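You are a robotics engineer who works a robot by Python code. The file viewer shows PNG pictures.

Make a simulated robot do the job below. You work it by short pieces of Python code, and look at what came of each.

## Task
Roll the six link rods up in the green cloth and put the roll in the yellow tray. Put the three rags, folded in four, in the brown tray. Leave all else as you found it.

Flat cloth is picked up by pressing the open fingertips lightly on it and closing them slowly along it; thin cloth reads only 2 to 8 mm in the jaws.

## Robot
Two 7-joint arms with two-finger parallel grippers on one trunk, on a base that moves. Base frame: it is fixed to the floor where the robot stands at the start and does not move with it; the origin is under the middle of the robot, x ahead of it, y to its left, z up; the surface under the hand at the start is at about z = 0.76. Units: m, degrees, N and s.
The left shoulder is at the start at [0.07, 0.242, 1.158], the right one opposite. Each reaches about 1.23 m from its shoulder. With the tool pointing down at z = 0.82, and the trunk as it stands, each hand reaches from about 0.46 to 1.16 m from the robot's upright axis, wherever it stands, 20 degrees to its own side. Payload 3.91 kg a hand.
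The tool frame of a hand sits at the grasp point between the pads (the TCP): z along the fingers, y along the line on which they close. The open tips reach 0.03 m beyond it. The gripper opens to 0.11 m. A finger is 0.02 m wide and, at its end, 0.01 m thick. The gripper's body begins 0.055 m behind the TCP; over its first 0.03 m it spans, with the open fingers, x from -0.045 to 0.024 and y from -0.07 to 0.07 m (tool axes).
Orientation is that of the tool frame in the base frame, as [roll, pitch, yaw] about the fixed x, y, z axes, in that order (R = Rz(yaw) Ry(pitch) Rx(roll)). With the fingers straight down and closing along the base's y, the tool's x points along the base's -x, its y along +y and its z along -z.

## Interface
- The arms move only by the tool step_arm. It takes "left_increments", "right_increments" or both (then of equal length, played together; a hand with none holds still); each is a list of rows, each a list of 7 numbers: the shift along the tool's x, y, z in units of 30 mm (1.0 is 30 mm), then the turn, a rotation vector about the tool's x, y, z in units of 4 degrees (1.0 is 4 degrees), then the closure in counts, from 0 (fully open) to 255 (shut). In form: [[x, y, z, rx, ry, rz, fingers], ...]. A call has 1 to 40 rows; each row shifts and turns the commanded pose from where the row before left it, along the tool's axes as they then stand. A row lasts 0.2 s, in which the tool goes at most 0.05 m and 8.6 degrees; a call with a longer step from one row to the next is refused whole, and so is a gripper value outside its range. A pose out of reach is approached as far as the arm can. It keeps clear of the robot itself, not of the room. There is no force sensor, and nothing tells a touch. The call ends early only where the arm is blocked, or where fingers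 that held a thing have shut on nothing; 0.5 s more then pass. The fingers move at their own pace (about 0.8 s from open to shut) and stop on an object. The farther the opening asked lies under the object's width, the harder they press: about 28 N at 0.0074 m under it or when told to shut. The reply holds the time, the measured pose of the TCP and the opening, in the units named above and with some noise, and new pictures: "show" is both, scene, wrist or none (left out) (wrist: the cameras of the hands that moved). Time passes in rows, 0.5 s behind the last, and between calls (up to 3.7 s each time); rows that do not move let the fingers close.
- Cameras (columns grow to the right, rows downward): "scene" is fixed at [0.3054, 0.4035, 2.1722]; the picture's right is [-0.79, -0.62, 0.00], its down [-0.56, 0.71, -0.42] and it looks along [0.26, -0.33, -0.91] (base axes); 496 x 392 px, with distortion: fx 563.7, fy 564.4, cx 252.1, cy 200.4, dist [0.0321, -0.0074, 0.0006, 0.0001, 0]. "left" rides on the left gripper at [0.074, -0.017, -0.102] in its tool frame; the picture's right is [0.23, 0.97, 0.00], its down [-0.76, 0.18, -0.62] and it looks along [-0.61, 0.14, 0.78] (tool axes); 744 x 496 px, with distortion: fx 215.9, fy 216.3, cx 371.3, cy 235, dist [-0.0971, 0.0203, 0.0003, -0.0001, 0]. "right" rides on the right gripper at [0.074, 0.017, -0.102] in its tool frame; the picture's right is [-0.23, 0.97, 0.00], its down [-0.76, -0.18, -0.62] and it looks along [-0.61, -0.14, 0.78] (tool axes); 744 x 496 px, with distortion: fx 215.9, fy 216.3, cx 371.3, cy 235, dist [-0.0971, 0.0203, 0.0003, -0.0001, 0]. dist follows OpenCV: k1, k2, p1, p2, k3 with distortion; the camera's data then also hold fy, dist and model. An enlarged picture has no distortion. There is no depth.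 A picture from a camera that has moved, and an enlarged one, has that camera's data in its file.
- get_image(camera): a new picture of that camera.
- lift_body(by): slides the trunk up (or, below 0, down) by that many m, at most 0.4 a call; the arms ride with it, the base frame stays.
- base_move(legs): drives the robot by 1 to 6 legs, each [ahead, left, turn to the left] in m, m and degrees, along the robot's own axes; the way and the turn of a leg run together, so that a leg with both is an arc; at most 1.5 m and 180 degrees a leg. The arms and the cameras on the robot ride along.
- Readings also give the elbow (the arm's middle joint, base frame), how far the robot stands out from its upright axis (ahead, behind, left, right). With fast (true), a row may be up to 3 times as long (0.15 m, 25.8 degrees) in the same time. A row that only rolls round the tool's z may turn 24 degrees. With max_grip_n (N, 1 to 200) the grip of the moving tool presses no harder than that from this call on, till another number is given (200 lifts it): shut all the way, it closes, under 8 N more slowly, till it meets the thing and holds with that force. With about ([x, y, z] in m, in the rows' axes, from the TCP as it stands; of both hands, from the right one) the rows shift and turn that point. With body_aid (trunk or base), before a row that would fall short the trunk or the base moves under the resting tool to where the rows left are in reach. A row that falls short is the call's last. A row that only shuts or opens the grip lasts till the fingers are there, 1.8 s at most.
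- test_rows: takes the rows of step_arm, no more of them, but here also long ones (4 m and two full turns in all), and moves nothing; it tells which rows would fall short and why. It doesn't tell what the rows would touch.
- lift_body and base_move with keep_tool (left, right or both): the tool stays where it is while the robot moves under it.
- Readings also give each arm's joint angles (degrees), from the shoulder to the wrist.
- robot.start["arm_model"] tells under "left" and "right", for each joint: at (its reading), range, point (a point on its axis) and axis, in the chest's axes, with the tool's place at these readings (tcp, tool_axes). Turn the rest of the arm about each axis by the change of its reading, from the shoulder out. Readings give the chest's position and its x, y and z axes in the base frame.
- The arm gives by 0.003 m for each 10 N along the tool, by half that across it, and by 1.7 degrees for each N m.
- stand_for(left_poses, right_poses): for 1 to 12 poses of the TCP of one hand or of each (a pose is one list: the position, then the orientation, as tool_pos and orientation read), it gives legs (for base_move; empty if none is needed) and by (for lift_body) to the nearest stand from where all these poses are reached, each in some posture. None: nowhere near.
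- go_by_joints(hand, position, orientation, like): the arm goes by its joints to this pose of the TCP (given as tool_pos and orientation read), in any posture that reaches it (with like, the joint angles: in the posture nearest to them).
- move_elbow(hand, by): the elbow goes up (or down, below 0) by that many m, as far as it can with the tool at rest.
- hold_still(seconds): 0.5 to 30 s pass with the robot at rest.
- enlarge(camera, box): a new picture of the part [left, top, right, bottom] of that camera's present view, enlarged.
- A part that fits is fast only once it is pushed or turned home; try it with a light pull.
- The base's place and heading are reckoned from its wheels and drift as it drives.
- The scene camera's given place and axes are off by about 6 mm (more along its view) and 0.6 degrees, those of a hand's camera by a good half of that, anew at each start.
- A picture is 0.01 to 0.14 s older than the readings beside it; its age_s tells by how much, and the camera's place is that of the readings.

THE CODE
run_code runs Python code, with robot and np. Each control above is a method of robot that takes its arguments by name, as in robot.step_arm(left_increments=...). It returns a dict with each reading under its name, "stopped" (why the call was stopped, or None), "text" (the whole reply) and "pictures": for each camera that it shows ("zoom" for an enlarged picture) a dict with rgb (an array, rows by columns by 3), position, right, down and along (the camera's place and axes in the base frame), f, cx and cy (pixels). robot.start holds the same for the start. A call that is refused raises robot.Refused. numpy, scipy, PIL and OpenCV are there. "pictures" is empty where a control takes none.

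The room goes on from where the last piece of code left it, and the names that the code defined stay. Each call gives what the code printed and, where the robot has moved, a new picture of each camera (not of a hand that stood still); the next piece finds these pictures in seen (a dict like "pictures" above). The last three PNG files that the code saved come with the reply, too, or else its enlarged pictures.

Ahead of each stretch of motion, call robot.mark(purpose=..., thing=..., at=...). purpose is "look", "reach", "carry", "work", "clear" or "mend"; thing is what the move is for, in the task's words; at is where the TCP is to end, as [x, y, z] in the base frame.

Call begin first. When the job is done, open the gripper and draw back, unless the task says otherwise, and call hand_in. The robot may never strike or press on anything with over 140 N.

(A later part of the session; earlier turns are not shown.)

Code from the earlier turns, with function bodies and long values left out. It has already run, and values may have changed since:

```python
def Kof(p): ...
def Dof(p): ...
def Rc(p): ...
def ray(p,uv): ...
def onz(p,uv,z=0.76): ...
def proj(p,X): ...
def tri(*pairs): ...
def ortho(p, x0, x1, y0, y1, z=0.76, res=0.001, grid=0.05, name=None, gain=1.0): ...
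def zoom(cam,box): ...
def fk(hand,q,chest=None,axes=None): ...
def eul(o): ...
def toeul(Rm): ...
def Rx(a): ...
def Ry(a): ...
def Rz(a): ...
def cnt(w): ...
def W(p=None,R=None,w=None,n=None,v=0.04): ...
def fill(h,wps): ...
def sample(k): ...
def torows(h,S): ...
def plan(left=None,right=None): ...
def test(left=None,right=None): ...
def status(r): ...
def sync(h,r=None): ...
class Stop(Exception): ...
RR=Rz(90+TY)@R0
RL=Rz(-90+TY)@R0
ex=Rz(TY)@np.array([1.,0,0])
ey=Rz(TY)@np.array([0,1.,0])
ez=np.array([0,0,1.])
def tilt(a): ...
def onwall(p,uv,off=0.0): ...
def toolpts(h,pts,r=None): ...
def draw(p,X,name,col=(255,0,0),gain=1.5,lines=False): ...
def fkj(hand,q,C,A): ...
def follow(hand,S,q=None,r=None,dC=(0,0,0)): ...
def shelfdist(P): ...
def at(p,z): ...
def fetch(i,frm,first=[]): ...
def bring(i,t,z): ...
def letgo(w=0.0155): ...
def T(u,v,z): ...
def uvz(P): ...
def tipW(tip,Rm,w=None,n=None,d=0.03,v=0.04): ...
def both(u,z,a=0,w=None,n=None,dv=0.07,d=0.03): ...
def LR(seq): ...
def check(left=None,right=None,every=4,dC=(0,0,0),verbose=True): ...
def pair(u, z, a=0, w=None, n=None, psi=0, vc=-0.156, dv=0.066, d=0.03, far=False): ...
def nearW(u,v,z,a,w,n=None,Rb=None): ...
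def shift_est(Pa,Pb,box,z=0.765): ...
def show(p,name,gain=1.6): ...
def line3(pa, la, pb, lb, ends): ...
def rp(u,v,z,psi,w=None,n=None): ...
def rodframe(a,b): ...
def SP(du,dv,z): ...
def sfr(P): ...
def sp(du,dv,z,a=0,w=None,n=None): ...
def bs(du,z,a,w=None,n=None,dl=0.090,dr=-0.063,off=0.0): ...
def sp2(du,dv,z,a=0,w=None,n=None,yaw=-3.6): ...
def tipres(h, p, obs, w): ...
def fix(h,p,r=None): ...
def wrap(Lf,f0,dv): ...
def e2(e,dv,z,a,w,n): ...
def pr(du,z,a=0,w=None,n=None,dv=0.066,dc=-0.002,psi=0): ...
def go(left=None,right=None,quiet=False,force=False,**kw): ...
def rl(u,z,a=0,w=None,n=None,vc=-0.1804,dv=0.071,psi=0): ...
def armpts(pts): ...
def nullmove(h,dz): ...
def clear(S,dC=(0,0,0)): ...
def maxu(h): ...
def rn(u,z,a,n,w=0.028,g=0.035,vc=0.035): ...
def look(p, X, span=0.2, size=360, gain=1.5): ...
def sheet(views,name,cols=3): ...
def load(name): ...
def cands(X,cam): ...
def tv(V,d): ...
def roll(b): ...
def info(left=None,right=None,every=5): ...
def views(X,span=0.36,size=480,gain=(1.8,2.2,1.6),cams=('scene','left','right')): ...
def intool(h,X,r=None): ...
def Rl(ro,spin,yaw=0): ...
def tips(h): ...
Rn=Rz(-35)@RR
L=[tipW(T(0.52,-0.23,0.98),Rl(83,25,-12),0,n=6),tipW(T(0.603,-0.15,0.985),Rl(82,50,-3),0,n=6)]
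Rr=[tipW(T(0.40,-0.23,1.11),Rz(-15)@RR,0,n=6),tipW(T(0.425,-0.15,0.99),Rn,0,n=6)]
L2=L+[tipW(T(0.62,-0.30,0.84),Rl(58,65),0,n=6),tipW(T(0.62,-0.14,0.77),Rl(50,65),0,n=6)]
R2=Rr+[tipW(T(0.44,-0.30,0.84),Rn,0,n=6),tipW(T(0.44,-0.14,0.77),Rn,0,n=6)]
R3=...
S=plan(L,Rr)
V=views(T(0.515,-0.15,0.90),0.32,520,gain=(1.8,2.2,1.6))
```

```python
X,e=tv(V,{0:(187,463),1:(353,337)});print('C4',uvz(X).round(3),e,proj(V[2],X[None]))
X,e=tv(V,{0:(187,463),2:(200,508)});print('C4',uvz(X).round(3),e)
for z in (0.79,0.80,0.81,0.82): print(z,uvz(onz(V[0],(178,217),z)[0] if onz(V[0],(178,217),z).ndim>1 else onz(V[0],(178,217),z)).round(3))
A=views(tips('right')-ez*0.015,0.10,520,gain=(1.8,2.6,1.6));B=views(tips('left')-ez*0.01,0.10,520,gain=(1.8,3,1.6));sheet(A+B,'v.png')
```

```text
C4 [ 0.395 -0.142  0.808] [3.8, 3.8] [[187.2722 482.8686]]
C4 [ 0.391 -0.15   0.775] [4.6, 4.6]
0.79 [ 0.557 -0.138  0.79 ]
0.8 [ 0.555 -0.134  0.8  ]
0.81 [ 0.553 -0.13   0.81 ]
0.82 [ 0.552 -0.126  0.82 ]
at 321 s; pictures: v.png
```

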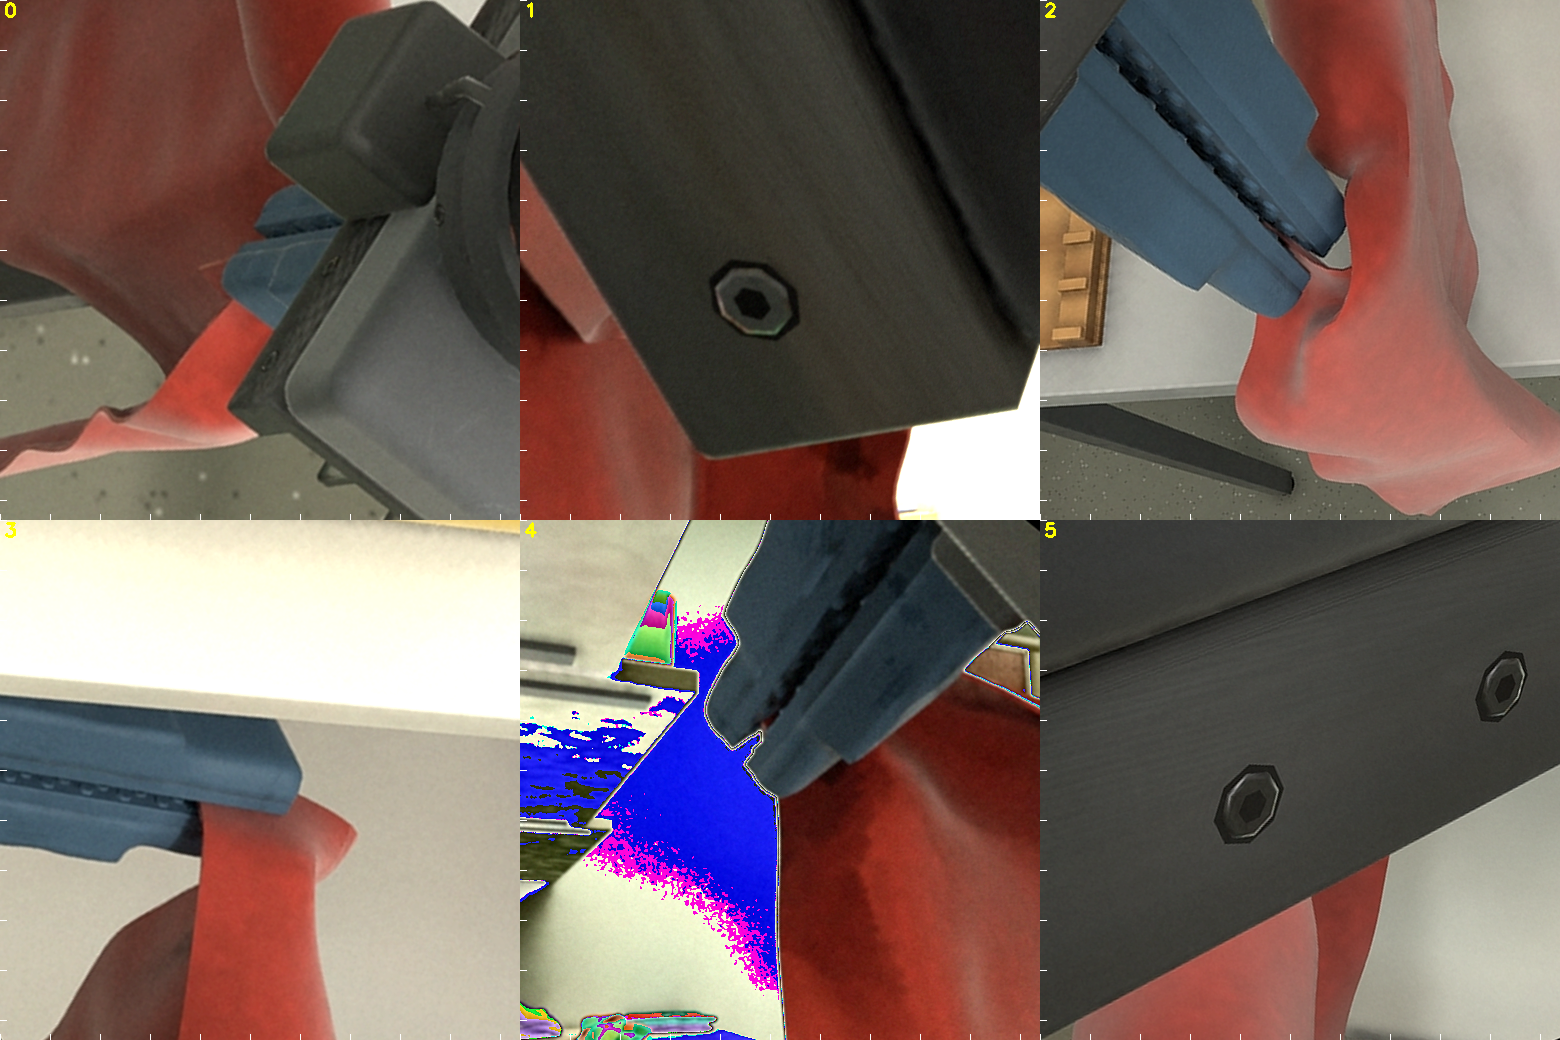

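```python
Rn=Rz(42)@RR
L=[tipW(T(0.639,-0.12,0.988),Rl(78,58,0),0,n=10)]
Rr=[tipW(T(0.445,-0.12,0.992),Rn,0,n=10)]
info(left=L,right=Rr);test(left=L,right=Rr)
robot.mark(purpose='work',thing='red rag, stretch the edge',at=L[-1]['p'].tolist())
go(left=L,right=Rr)
V=views(T(0.535,-0.13,0.90),0.32,520,gain=(1.8,2.2,1.6)); sheet(V,'v.png')
```

```text
left rows 10 clear [0.027, 0.038, 0.158, 0.0]
   0 [ 0.608 -0.117  0.99 ] el [0.27 0.43 1.06] wr [0.62 0.07 1.02] q [  30.   25.  -54.   88.  119.  -44. -135.] e 0.000
   5 [ 0.625 -0.103  0.992] el [0.28 0.44 1.07] wr [0.63 0.08 1.03] q [  31.   26.  -53.   88.  117.  -44. -137.] e 0.000
   9 [ 0.639 -0.091  0.994] el [0.28 0.44 1.08] wr [0.64 0.1  1.03] q [  32.   27.  -53.   87.  115.  -44. -138.] e 0.000
right rows 10 clear [0.041, 0.241, 0.315, 0.0]
   0 [ 0.427 -0.147  1.02 ] el [ 0.33 -0.62  1.35] wr [ 0.43 -0.15  1.21] q [  73.   44. -106.  125.   63.  -75.   20.] e 0.000
   5 [ 0.437 -0.132  1.021] el [ 0.36 -0.6   1.38] wr [ 0.44 -0.13  1.21] q [  78.   41. -111.  123.   65.  -72.  -16.] e 0.000
   9 [ 0.445 -0.12   1.022] el [ 0.38 -0.58  1.4 ] wr [ 0.44 -0.12  1.21] q [  81.   38. -115.  122.   67.  -69.  -46.] e 0.000
10 rows: every row is in reach
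clearance (shelf,wall,table,ik) {'left': [0.027, 0.038, 0.158, 0.0], 'right': [0.041, 0.241, 0.315, 0.0]}
left [0.6433, -0.053, 0.9942] err mm [ 0.2  1.8 -0. ] deg 0.3 w 0.0019 elbow [0.2521, 0.467, 1.082] q [31.7, 27.8, -53.8, 88.7, 115.0, -42.6, -137.2]
right [0.4513, -0.0941, 1.0217] err mm [ 0.3  0.9 -0.3] deg 0.2 w 0.0022 elbow [0.407, -0.556, 1.407] q [81.4, 38.6, -114.7, 123.2, 66.1, -69.4, -44.7]
t 323.1 stopped None chest [-0.0833, -0.0004, 1.4881]
at 323 s; pictures: scene, right, left, v.png
```

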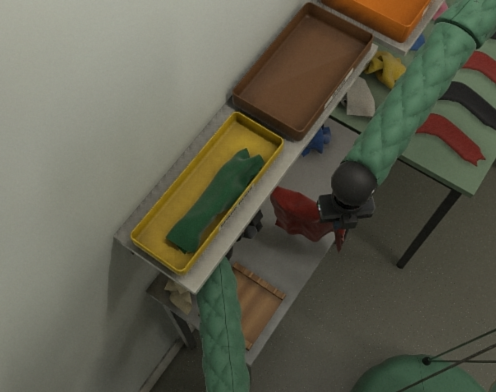

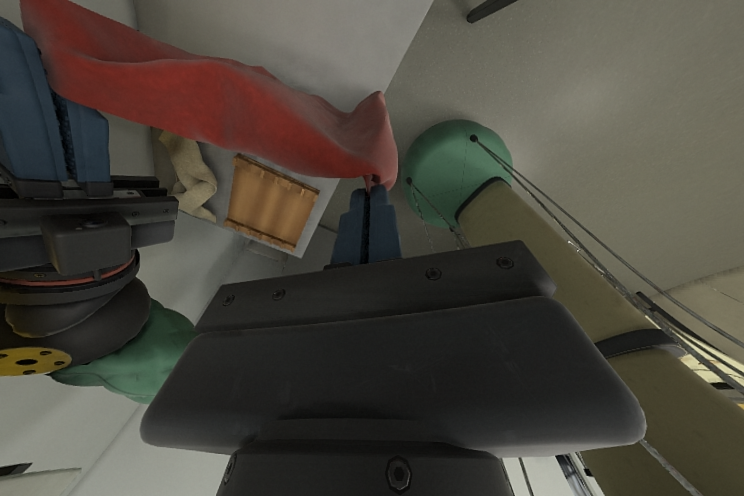

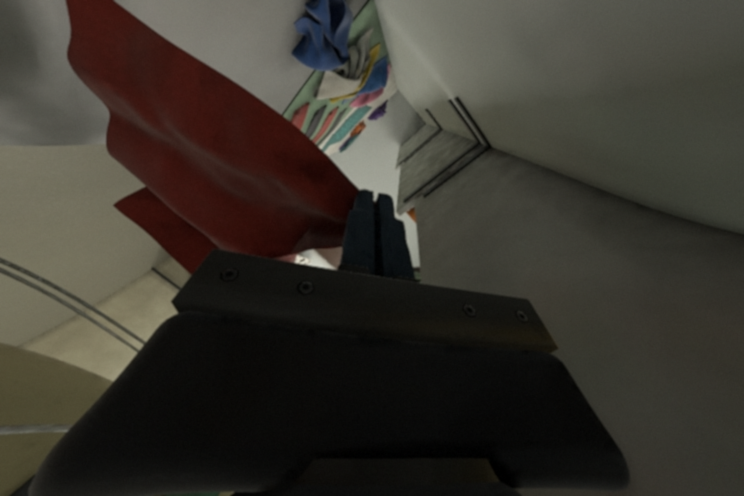

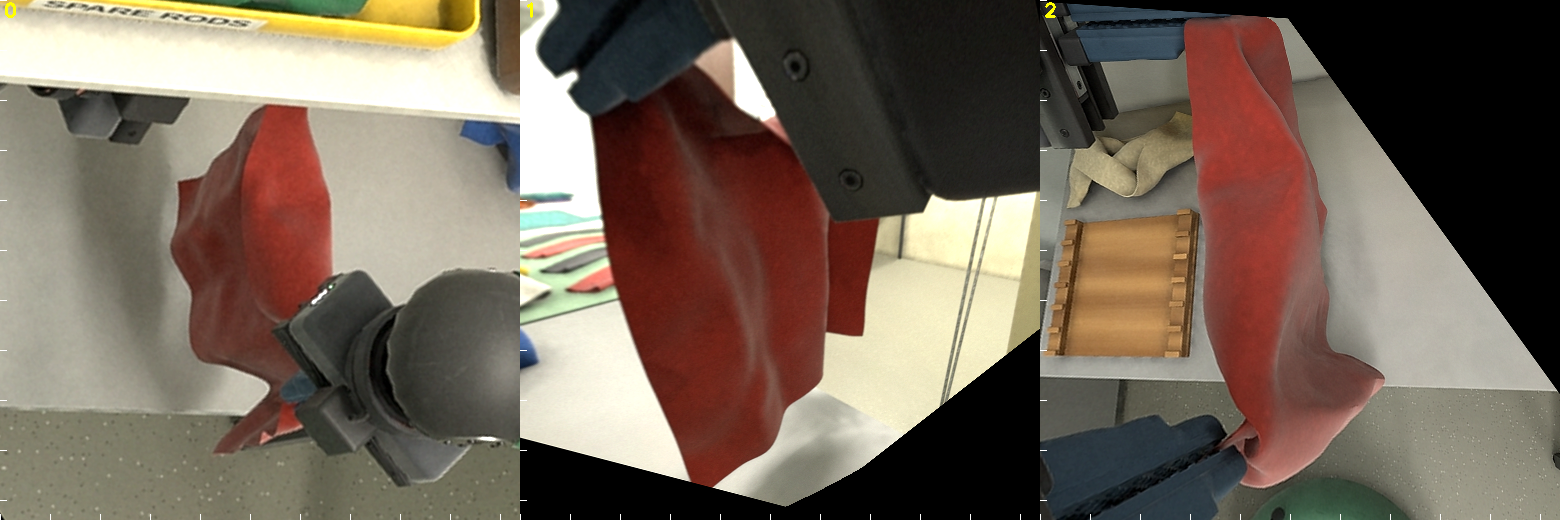

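```python
def curve3(pa,la,pb,lb):
    lb=np.array(lb,float);t=np.linspace(0,len(lb)-1,400);LB=np.c_[np.interp(t,range(len(lb)),lb[:,0]),np.interp(t,range(len(lb)),lb[:,1])]
    db=ray(pb,LB);ob=np.array(pb['position']);oa=np.array(pa['position']);out=[]
    for uv in la:
        d=ray(pa,uv)[0];n=np.cross(d,ob-oa);n/=np.linalg.norm(n);j=np.argmin(np.abs(db@n));X,e=tri((pa,uv),(pb,LB[j]));out.append((X,e[0]))
    return out
for X,e in curve3(V[0],[(265,108),(248,150),(243,200),(244,250),(255,300),(275,320)],V[2],[(146,25),(150,100),(160,190),(163,270),(170,330),(190,390),(205,430)]): print(uvz(X).round(3),e)
A=views(tips('right')-ez*0.015+ex*0.02,0.12,520,gain=(1.8,2.4,1.6));sheet(A,'v.png')
```

```text
[ 0.61  -0.098  0.987] 0.0001
[ 0.588 -0.093  0.972] 0.0
[ 0.56  -0.094  0.963] 0.0001
[ 0.531 -0.096  0.96 ] 0.0
[ 0.501 -0.102  0.962] 0.0
[ 0.488 -0.11   0.974] 0.0001
at 327 s; pictures: v.png
```

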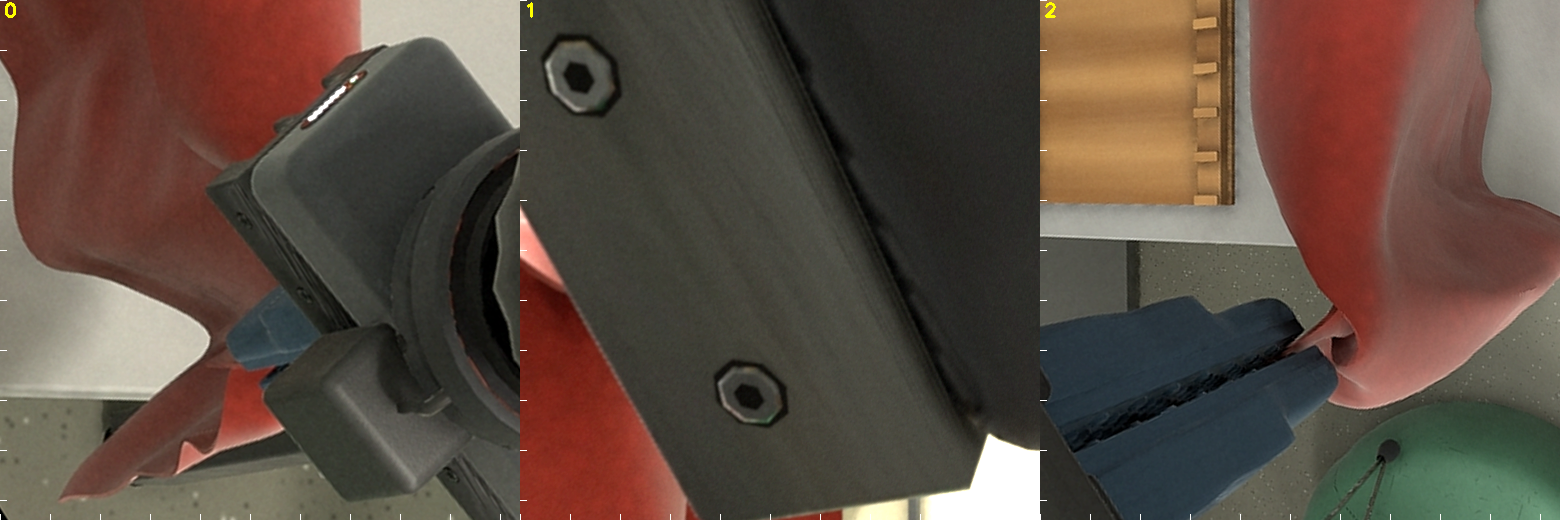

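```python
uN,uF=0.443,0.646
path=[(-0.075,0.992,78,4),(-0.15,0.955,72,4),(-0.24,0.885,64,5),(-0.315,0.825,56,5)]
L=[tipW(T(uF,v,z),Rl(ro,60,0),0,n=n) for v,z,ro,n in path]
Rr=[tipW(T(uN,v,z+0.003),Rn,0,n=n) for v,z,ro,n in path]
info(left=L,right=Rr);test(left=L,right=Rr)
robot.mark(purpose='work',thing='red rag, lay it on the table',at=L[-1]['p'].tolist())
go(left=L,right=Rr)
V=views(T(0.54,-0.22,0.78),0.34,520,gain=(1.8,2.2,1.6)); sheet(V,'v.png')
```

```text
left rows 18 clear [0.024, 0.03, 0.052, 0.0]
   0 [ 0.641 -0.069  0.997] el [0.28 0.46 1.08] wr [0.64 0.12 1.04] q [  31.   29.  -52.   88.  117.  -45. -139.] e 0.000
   5 [ 0.647 -0.074  0.986] el [0.29 0.45 1.09] wr [0.65 0.11 1.04] q [  33.   28.  -54.   87.  114.  -44. -139.] e 0.000
   10 [ 0.646 -0.178  0.925] el [0.33 0.37 1.09] wr [ 0.65 -0.    1.  ] q [  37.   20.  -63.   78.  104.  -39. -132.] e 0.000
   15 [ 0.646 -0.261  0.863] el [0.36 0.29 1.09] wr [ 0.65 -0.1   0.96] q [  41.   11.  -70.   67.   96.  -37. -126.] e 0.000
   17 [ 0.646 -0.29   0.842] el [0.36 0.25 1.09] wr [ 0.65 -0.13  0.95] q [  42.    7.  -72.   63.   94.  -36. -124.] e 0.000
right rows 18 clear [0.043, 0.242, 0.153, 0.0]
   0 [ 0.444 -0.098  1.024] el [ 0.39 -0.56  1.4 ] wr [ 0.44 -0.1   1.21] q [  81.   36. -114.  122.   67.  -70.  -44.] e 0.000
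   5 [ 0.443 -0.103  1.012] el [ 0.39 -0.56  1.39] wr [ 0.44 -0.1   1.2 ] q [  80.   36. -115.  121.   66.  -69.  -44.] e 0.000
   10 [ 0.443 -0.205  0.947] el [ 0.33 -0.63  1.38] wr [ 0.44 -0.21  1.14] q [  78.   45. -119.  119.   61.  -63.  -52.] e 0.000
   15 [ 0.443 -0.287  0.881] el [ 0.29 -0.66  1.37] wr [ 0.44 -0.29  1.07] q [  75.   50. -122.  113.   59.  -56.  -60.] e 0.000
   17 [ 0.443 -0.315  0.858] el [ 0.28 -0.67  1.36] wr [ 0.44 -0.32  1.05] q [  73.   51. -123.  110.   58.  -53.  -62.] e 0.000
18 rows: every row is in reach
clearance (shelf,wall,table,ik) {'left': [0.024, 0.03, 0.052, 0.0], 'right': [0.043, 0.242, 0.153, 0.0]}
left [0.6622, -0.2527, 0.8408] err mm [ 1.   0.9 -1. ] deg 0.3 w 0.0019 elbow [0.345, 0.283, 1.095] q [42.2, 8.2, -72.7, 64.4, 92.7, -35.4, -122.7]
right [0.4595, -0.2896, 0.8578] err mm [-0.4  0.2 -0.2] deg 0.3 w 0.0022 elbow [0.31, -0.65, 1.369] q [73.8, 51.8, -123.4, 111.6, 57.4, -53.4, -60.9]
t 335.2 stopped None chest [-0.0834, -0.0051, 1.4877]
at 335 s; pictures: scene, right, left, v.png
```

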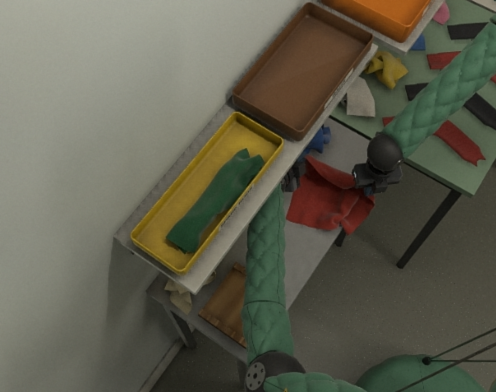

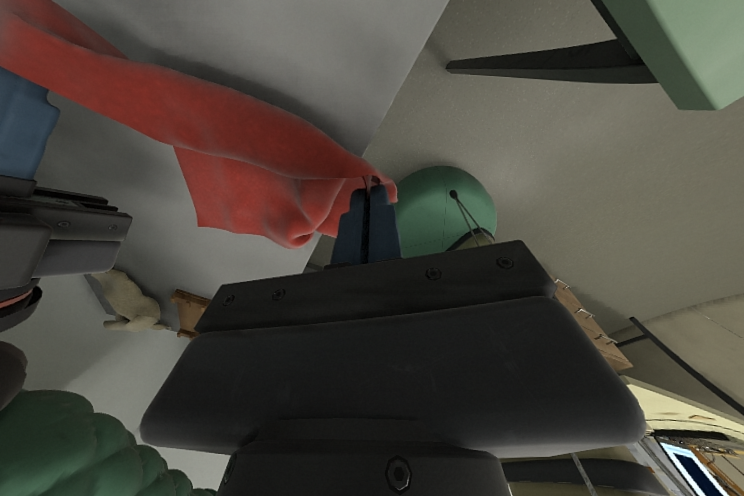

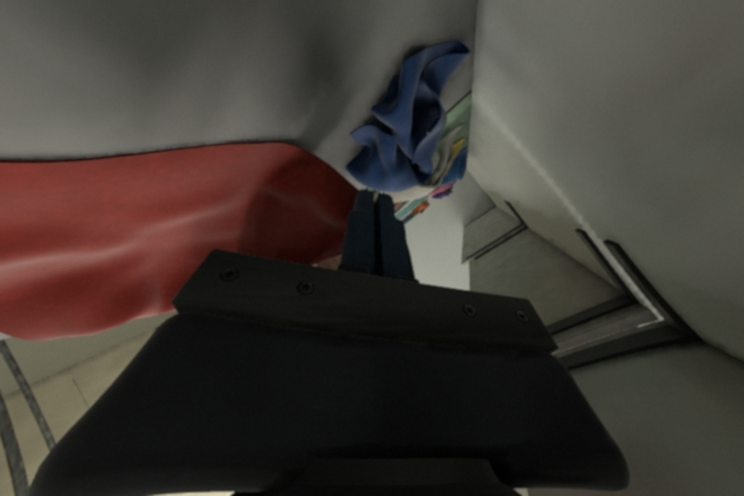

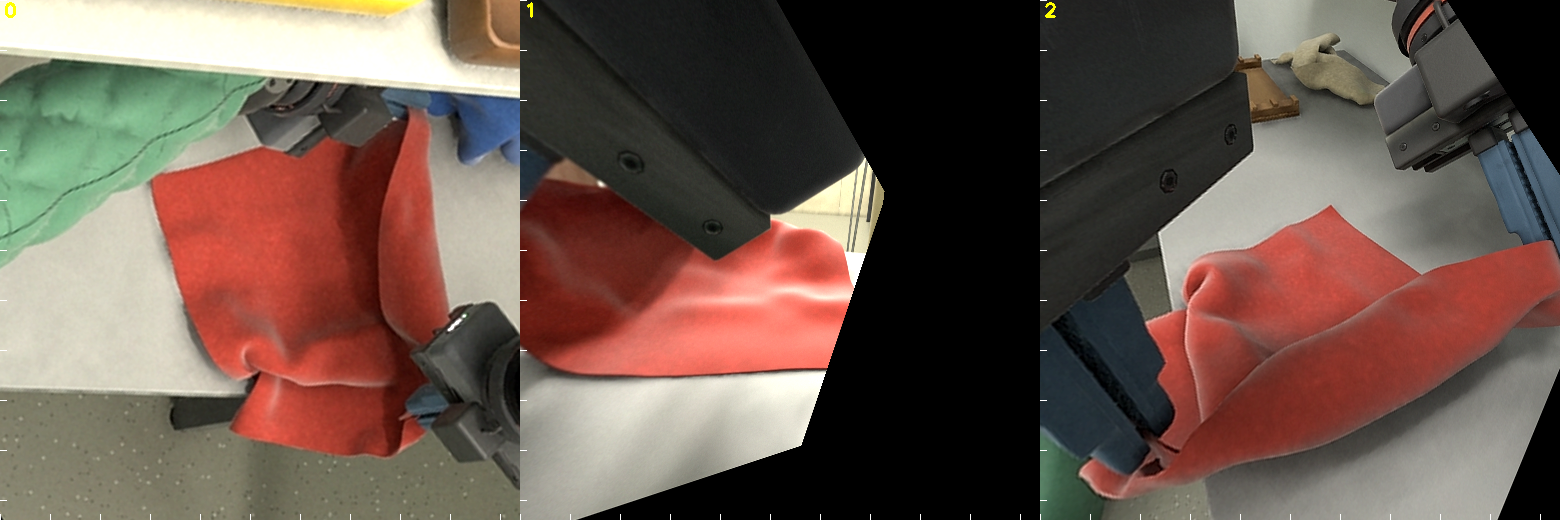

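```python
for nm,d in dict(C3={0:(151,179),2:(291,206)},pleat={0:(248,350),2:(160,262)}).items():
    X,e=tv(V,d);print(nm,uvz(X).round(3),e)
for uv in [(151,179),(190,320),(235,378),(260,372),(230,430),(385,457)]: print(uv,uvz(np.ravel(onz(V[0],uv,0.762))).round(3))
A=views(T(0.47,-0.21,0.77),0.18,780,gain=(1.8,2.2,1.6),cams=('scene','right'));sheet(A,'v.png',2)
```

```text
C3 [ 0.593 -0.152  0.759] [1.1, 1.1]
pleat [ 0.479 -0.208  0.789] [0.5, 0.5]
(151, 179) [ 0.592 -0.15   0.762]
(190, 320) [ 0.501 -0.178  0.762]
(235, 378) [ 0.464 -0.21   0.762]
(260, 372) [ 0.468 -0.228  0.762]
(230, 430) [ 0.43  -0.207  0.762]
(385, 457) [ 0.415 -0.319  0.762]
at 335 s; pictures: v.png
```

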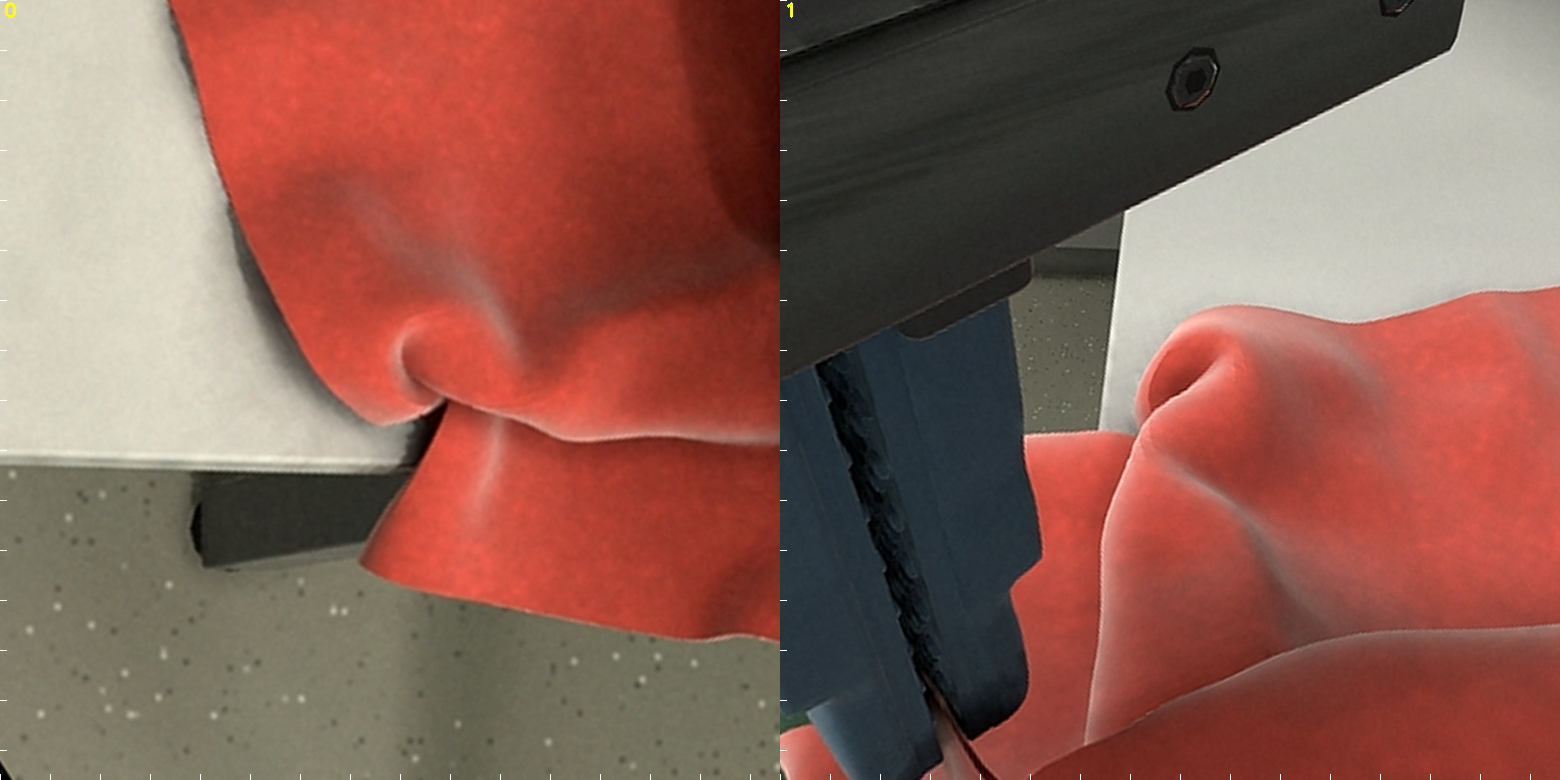

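```python
L=[tipW(T(0.632,-0.335,0.812),Rl(56,60,0),0,n=6)]
Rr=[tipW(T(0.445,-0.393,0.772),Rz(25)@RR,0,n=6)]
robot.mark(purpose='mend',thing='red rag, lay the pinched corner down',at=Rr[-1]['p'].tolist())
go(left=L,right=Rr)
Rh=tilt(-70)@RR
Rr=[tipW(T(0.445,-0.393,0.774),Rz(25)@RR,0.03,n=2),tipW(T(0.425,-0.385,0.815),tilt(-12)@Rz(18)@RR,0.04,n=3),tipW(T(0.375,-0.30,0.81),tilt(-45)@Rz(6)@RR,0.05,n=5),tipW(T(0.375,-0.225,0.775),Rh,0.05,n=4)]
info(right=Rr);test(right=Rr)
robot.mark(purpose='mend',thing='red rag, trailing corner at the table edge',at=Rr[-1]['p'].tolist())
go(right=Rr)
V=views(T(0.52,-0.27,0.77),0.36,520,gain=(1.8,2.2,1.6));A=views(T(0.44,-0.22,0.755),0.14,520,gain=(1.8,2.2,1.6)); sheet(V+A,'v.png')
```

```text
clearance (shelf,wall,table,ik) {'left': [0.086, 0.033, 0.039, 0.0], 'right': [0.115, 0.246, 0.097, 0.0]}
left [0.6486, -0.2733, 0.8284] err mm [ 0.3  1.1 -0.4] deg 0.3 w 0.0019 elbow [0.339, 0.267, 1.088] q [41.3, 6.5, -73.1, 63.2, 91.5, -34.4, -122.3]
right [0.4664, -0.3675, 0.8014] err mm [ 0.2  0.  -0.6] deg 0.2 w 0.0022 elbow [0.276, -0.67, 1.35] q [69.1, 55.2, -122.3, 103.9, 58.6, -47.6, -53.5]
t 337.5 stopped None chest [-0.0838, -0.0058, 1.4873]
right rows 14 clear [0.13, 0.257, 0.098, 0.0]
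   0 [ 0.445 -0.393  0.803] el [ 0.25 -0.69  1.34] wr [ 0.44 -0.39  0.99] q [  69.   55. -122.  103.   59.  -47.  -54.] e 0.000
   5 [ 0.406 -0.376  0.844] el [ 0.17 -0.73  1.34] wr [ 0.35 -0.38  1.02] q [  62.   63. -117.  116.   25.  -48.  -23.] e 0.000
   10 [ 0.35  -0.282  0.824] el [ 0.13 -0.69  1.22] wr [ 0.2  -0.28  0.94] q [  39.   57. -108.  119.  -31.  -66.   16.] e 0.000
   13 [ 0.347 -0.225  0.785] el [ 0.13 -0.63  1.14] wr [ 0.17 -0.23  0.85] q [  31.   47. -107.  108.  -53.  -77.   29.] e 0.000
14 rows: every row is in reach
clearance (shelf,wall,table,ik) {'right': [0.13, 0.257, 0.098, 0.0]}
left [0.6487, -0.2731, 0.8285] err mm [ 0.4  1.3 -0.3] deg 0.3 w 0.0019 elbow [0.339, 0.265, 1.088] q [41.2, 6.3, -73.0, 62.7, 91.7, -34.5, -122.8]
right [0.3596, -0.2041, 0.7841] err mm [ 0.8  1.2 -1.2] deg 0.2 w 0.0512 elbow [0.158, -0.618, 1.144] q [30.0, 47.5, -105.9, 108.6, -53.9, -76.8, 29.1]
t 342.1 stopped None chest [-0.0859, -0.0045, 1.4877]
at 342 s; pictures: scene, right, left, v.png
```

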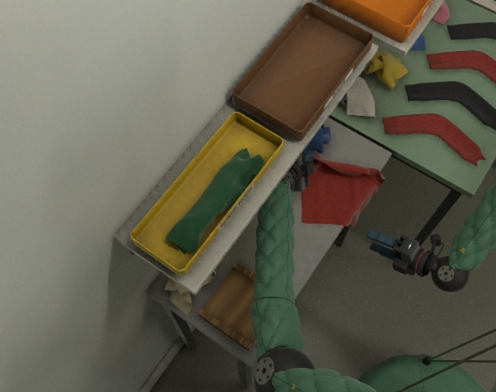

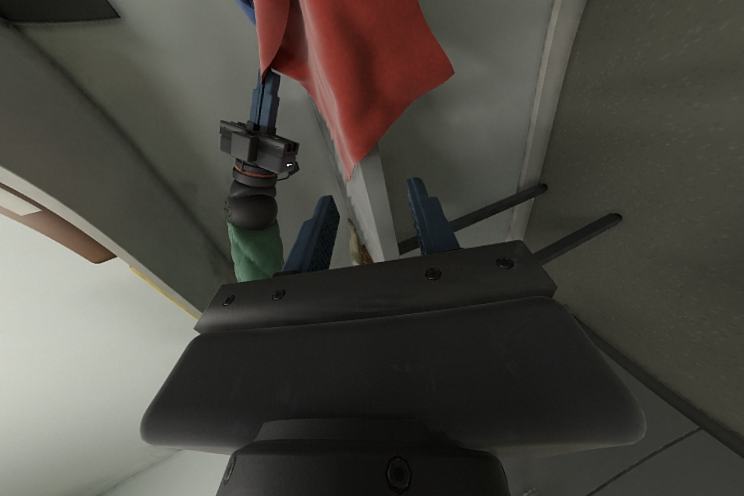

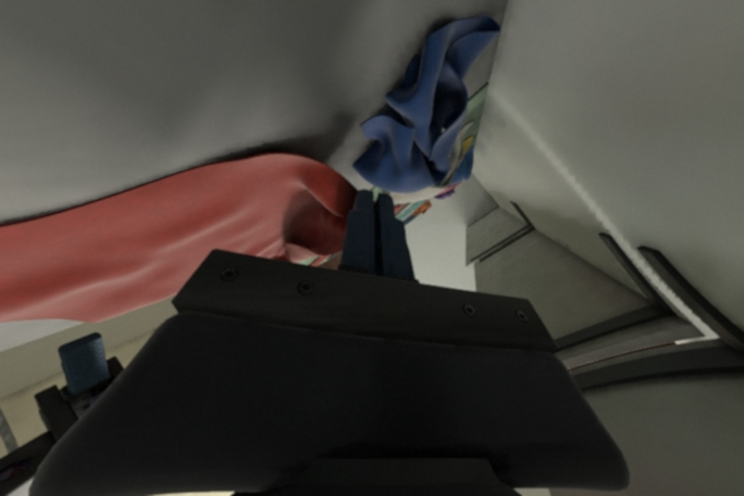

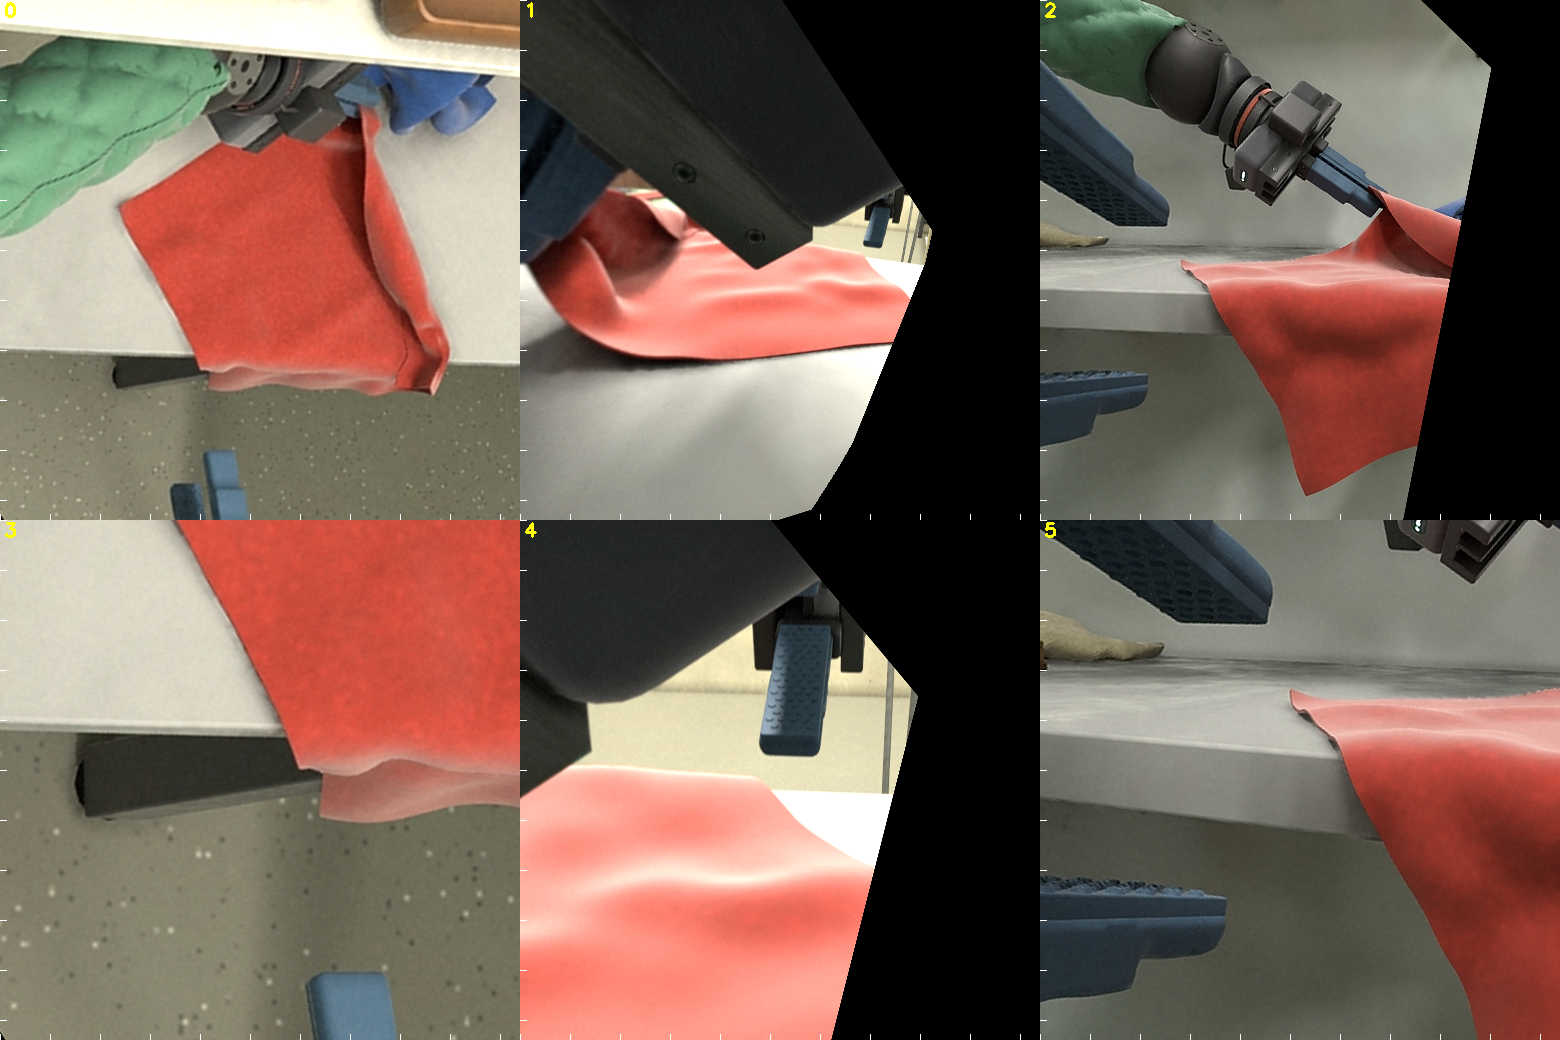

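```python
C3,e=tv(V,{0:(119,208),2:(141,261)});print('C3',uvz(C3).round(3),e)
C4,e=tri((A[0],(321,297)),(V[2],(266,495)));print('C4',uvz(C4).round(3),e)
pts=[X for X,e in curve3(V[2],[(141,261),(165,281),(178,305),(195,340),(220,378),(240,410),(255,455),(266,495)],A[0],[(175,0),(240,110),(280,200),(300,248),(325,253),(321,297)])]
print(np.round([uvz(p) for p in pts],3))
E=np.ravel(onz(A[0],(283,215),0.763));print(uvz(E),np.linalg.norm(C3-E),np.linalg.norm(E-C4))
B=views(T(0.46,-0.39,0.77),0.14,520,gain=(1.8,2.2,1.6)); sheet(B,'v.png')
```

```text
C3 [ 0.552 -0.17   0.763] [1.9, 1.9]
C4 [ 0.438 -0.281  0.657] [0.0001, 0.0001]
[[ 0.503 -0.191  0.77 ]
 [ 0.434 -0.232  0.77 ]
 [ 0.436 -0.238  0.757]
 [ 0.445 -0.243  0.737]
 [ 0.445 -0.256  0.716]
 [ 0.448 -0.266  0.697]
 [ 0.446 -0.275  0.673]
 [ 0.438 -0.281  0.656]]
[ 0.4517 -0.2233  0.763 ] 0.11359216118928118 0.12201451262015738
at 342 s; pictures: v.png
```

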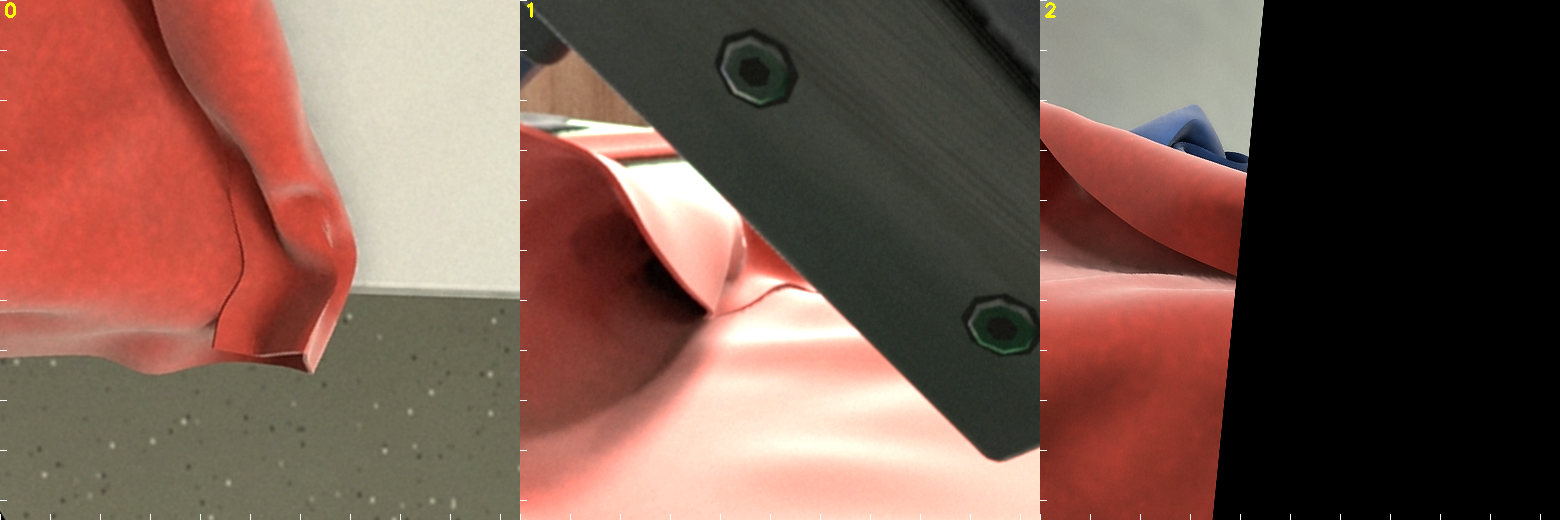

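```python
L=[tipW(T(0.585,-0.30,0.87),Rl(56,50),0,n=4),tipW(T(0.49,-0.235,0.97),Rl(50,30),0,n=5),tipW(T(0.41,-0.17,1.09),Rl(30,10),0,n=6),tipW(T(0.385,-0.13,1.18),Rl(10,0),0,n=7)]
Rr=[tipW(T(0.335,-0.29,0.83),Rz(15)@tilt(-62)@RR,0.05,n=4),tipW(T(0.30,-0.36,0.90),Rz(40)@tilt(-58)@Rz(-25)@RR,0.045,n=5),tipW(T(0.31,-0.38,0.95),Rz(-20)@roll(65)@Rz(10)@RR,0.04,n=6),tipW(T(0.34,-0.37,0.96),Rz(-10)@roll(82)@RR,0.035,n=7)]
info(left=L,right=Rr,every=4);test(left=L,right=Rr)
```

```text
left rows 22 clear [0.034, 0.055, 0.052, 0.0]
   0 [ 0.623 -0.303  0.841] el [0.36 0.25 1.09] wr [ 0.62 -0.15  0.95] q [  41.    8.  -73.   65.   91.  -35. -119.] e 0.000
   4 [ 0.568 -0.264  0.905] el [0.36 0.34 1.11] wr [ 0.57 -0.11  1.01] q [ 43.  17. -78.  84.  79. -33. -87.] e 0.000
   8 [ 0.49  -0.212  0.989] el [0.35 0.41 1.12] wr [ 0.49 -0.07  1.11] q [ 43.  25. -76. 104.  62. -43. -50.] e 0.000
   12 [ 0.429 -0.17   1.078] el [0.36 0.43 1.15] wr [ 0.43 -0.06  1.23] q [ 45.  27. -74. 120.  54. -65. -21.] e 0.000
   16 [ 0.399 -0.144  1.148] el [0.4  0.42 1.18] wr [ 0.4  -0.07  1.32] q [ 51.  26. -72. 127.  58. -84.  -3.] e 0.000
   20 [ 0.386 -0.127  1.2  ] el [0.43 0.38 1.22] wr [ 0.38 -0.08  1.38] q [ 57.  22. -72. 128.  65. -99.   8.] e 0.000
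   21 [ 0.385 -0.125  1.21 ] el [0.44 0.38 1.23] wr [ 0.39 -0.09  1.4 ] q [  58.   21.  -72.  128.   67. -102.   11.] e 0.000
right rows 22 clear [0.212, 0.381, 9.0, 0.08]
   0 [ 0.336 -0.244  0.8  ] el [ 0.12 -0.66  1.17] wr [ 0.16 -0.25  0.87] q [  32.   51. -107.  111.  -54.  -72.   28.] e 0.000
   4 [ 0.302 -0.315  0.859] el [ 0.07 -0.74  1.29] wr [ 0.15 -0.37  0.95] q [  39.   67. -112.  121.  -57.  -51.   31.] e 0.000
   8 [ 0.281 -0.376  0.916] el [ 0.   -0.78  1.39] wr [ 0.16 -0.48  1.02] q [  43.   81. -111.  123.  -80.  -24.   64.] e 0.000
   12 [ 0.292 -0.401  0.955] el [ 0.   -0.78  1.42] wr [ 0.21 -0.53  1.04] q [  62.   83. -124.  120. -151.  -17.  164.] e 0.019
   16 [ 0.309 -0.406  0.963] el [ 0.12 -0.76  1.39] wr [ 0.21 -0.48  0.98] q [  70.   70. -140.  117. -136.  -30.  164.] e 0.080
   20 [ 0.329 -0.402  0.964] el [ 0.16 -0.73  1.35] wr [ 0.21 -0.44  0.95] q [  66.   63. -140.  115. -134.  -40.  164.] e 0.080
   21 [ 0.335 -0.399  0.964] el [ 0.17 -0.72  1.34] wr [ 0.2  -0.43  0.94] q [  65.   61. -140.  115. -134.  -42.  164.] e 0.080
22 rows: right hand would fall short: row 14, 15, 16, 17, 18, 19, 20, 21, 22 (row 14: joint 3, 7 at its end (1 is at the shoulder); short by 0.005 m and 4.0 degrees; another posture of the arm reaches the last pose; with body_aid the robot looks for a place from which the rows are in reach)
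at 342 s; pictures: scene
```

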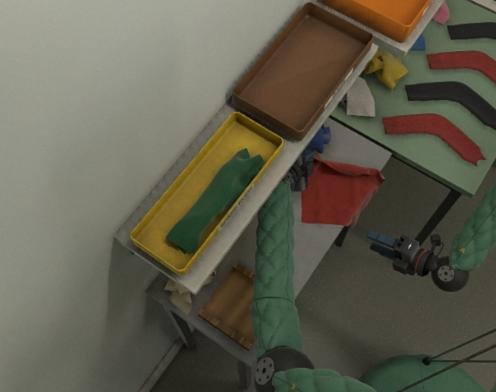

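```python
Rr=[tipW(T(0.345,-0.30,0.81),tilt(-45)@RR,0.05,n=4),tipW(T(0.33,-0.37,0.86),roll(8)@tilt(-15)@RR,0.045,n=5),tipW(T(0.34,-0.38,0.92),roll(40)@RR,0.04,n=6),tipW(T(0.36,-0.36,0.955),roll(78)@RR,0.035,n=7)]
info(right=Rr,every=4);r=test(left=L,right=Rr)
if 'every row is in reach' in r['text']:
    robot.mark(purpose='mend',thing='red rag, lift it by the corner to lay it anew',at=L[-1]['p'].tolist())
    go(left=L,right=Rr);robot.hold_still(seconds=1.0)
    V=views(T(0.385,-0.14,1.0),0.42,520); sheet(V,'v.png')
```

```text
right rows 22 clear [0.171, 0.346, 9.0, 0.0]
   0 [ 0.339 -0.245  0.797] el [ 0.12 -0.65  1.17] wr [ 0.17 -0.25  0.88] q [  32.   51. -106.  112.  -47.  -73.   27.] e 0.000
   4 [ 0.323 -0.317  0.843] el [ 0.1  -0.72  1.27] wr [ 0.2  -0.32  0.99] q [  41.   64. -107.  124.  -16.  -58.   13.] e 0.000
   8 [ 0.322 -0.374  0.889] el [ 0.09 -0.76  1.37] wr [ 0.27 -0.4   1.07] q [  57.   72. -112.  126.   29.  -45.  -13.] e 0.000
   12 [ 0.333 -0.395  0.93 ] el [ 0.06 -0.78  1.41] wr [ 0.32 -0.49  1.09] q [  68.   78. -118.  120.   84.  -29.  -59.] e 0.000
   16 [ 0.346 -0.399  0.951] el [ 0.05 -0.78  1.4 ] wr [ 0.35 -0.55  1.07] q [  62.   78. -110.  112.  136.  -36. -107.] e 0.000
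   20 [ 0.357 -0.393  0.961] el [ 0.04 -0.77  1.35] wr [ 0.36 -0.57  1.02] q [  39.   76.  -87.  105.  161.  -51. -128.] e 0.000
   21 [ 0.36  -0.389  0.961] el [ 0.02 -0.76  1.32] wr [ 0.36 -0.58  1.  ] q [  27.   74.  -73.  103.  161.  -56. -128.] e 0.000
22 rows: every row is in reach
clearance (shelf,wall,table,ik) {'left': [0.034, 0.055, 0.052, 0.0], 'right': [0.171, 0.346, 9.0, 0.0]}
left [0.3918, -0.1041, 1.2099] err mm [ 0.4 -1.   0.4] deg 0.2 w 0.0019 elbow [0.424, 0.404, 1.234] q [59.3, 21.3, -72.8, 128.9, 67.0, -101.1, 12.0]
right [0.3805, -0.3689, 0.9609] err mm [-0.7 -0.3 -0.3] deg 0.4 w 0.0362 elbow [0.073, -0.755, 1.342] q [33.1, 74.7, -81.1, 103.4, 164.4, -55.1, -130.8]
t 347.9 stopped None chest [-0.0863, -0.006, 1.4877]
at 349 s; pictures: scene, right, left, v.png
```

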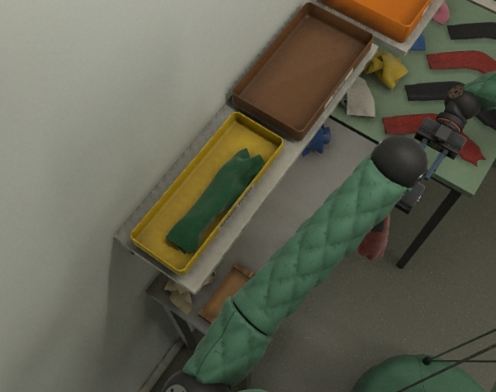

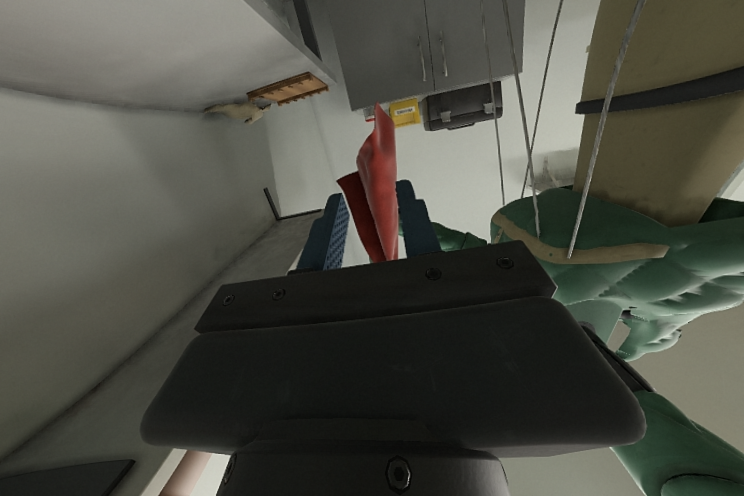

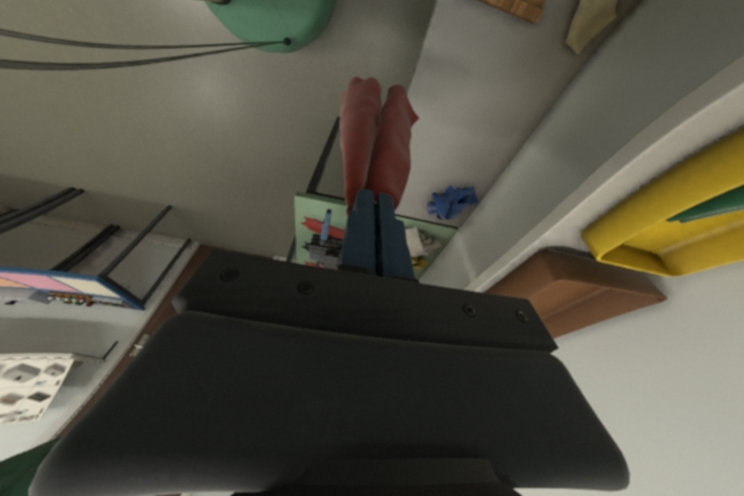

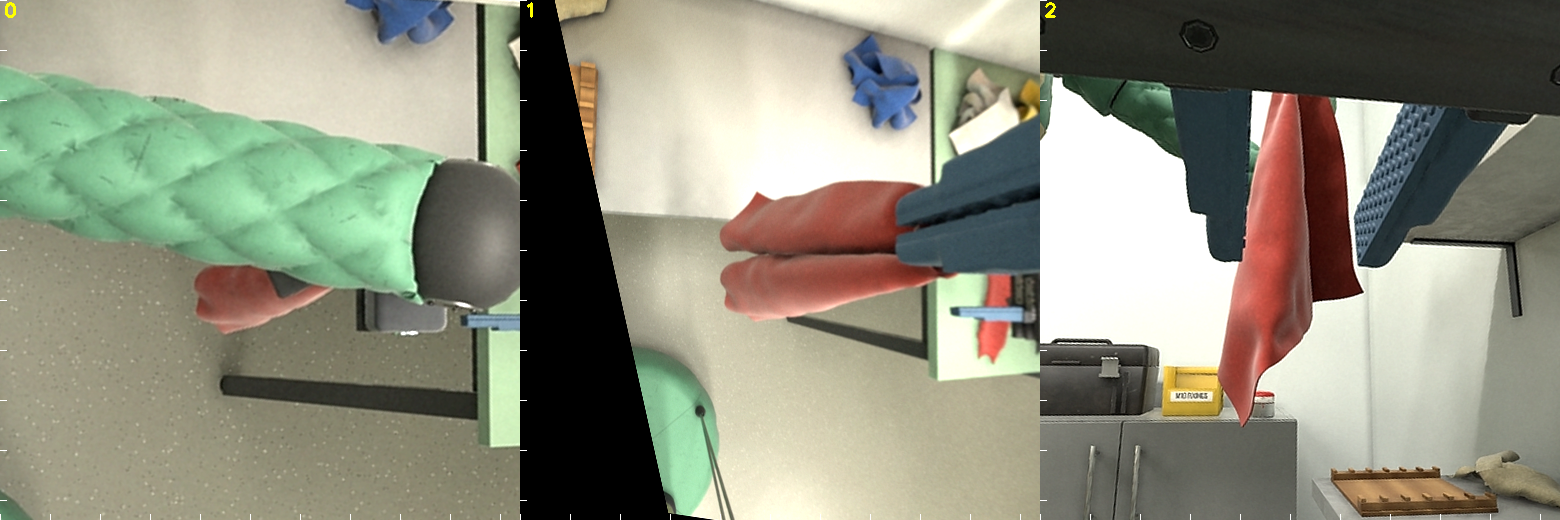

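```python
X,e=tv(V,{1:(236,191),2:(323,292)});print(uvz(X).round(3),e,np.linalg.norm(X-tips('left')))
A=views(T(0.39,-0.125,0.98),0.22,780,gain=(1.8,2.0,2.0),cams=('left','right'));sheet(A,'v.png',2)
```

```text
[ 0.443 -0.125  0.978] [2.4, 2.4] 0.21002087382719195
at 350 s; pictures: v.png
```

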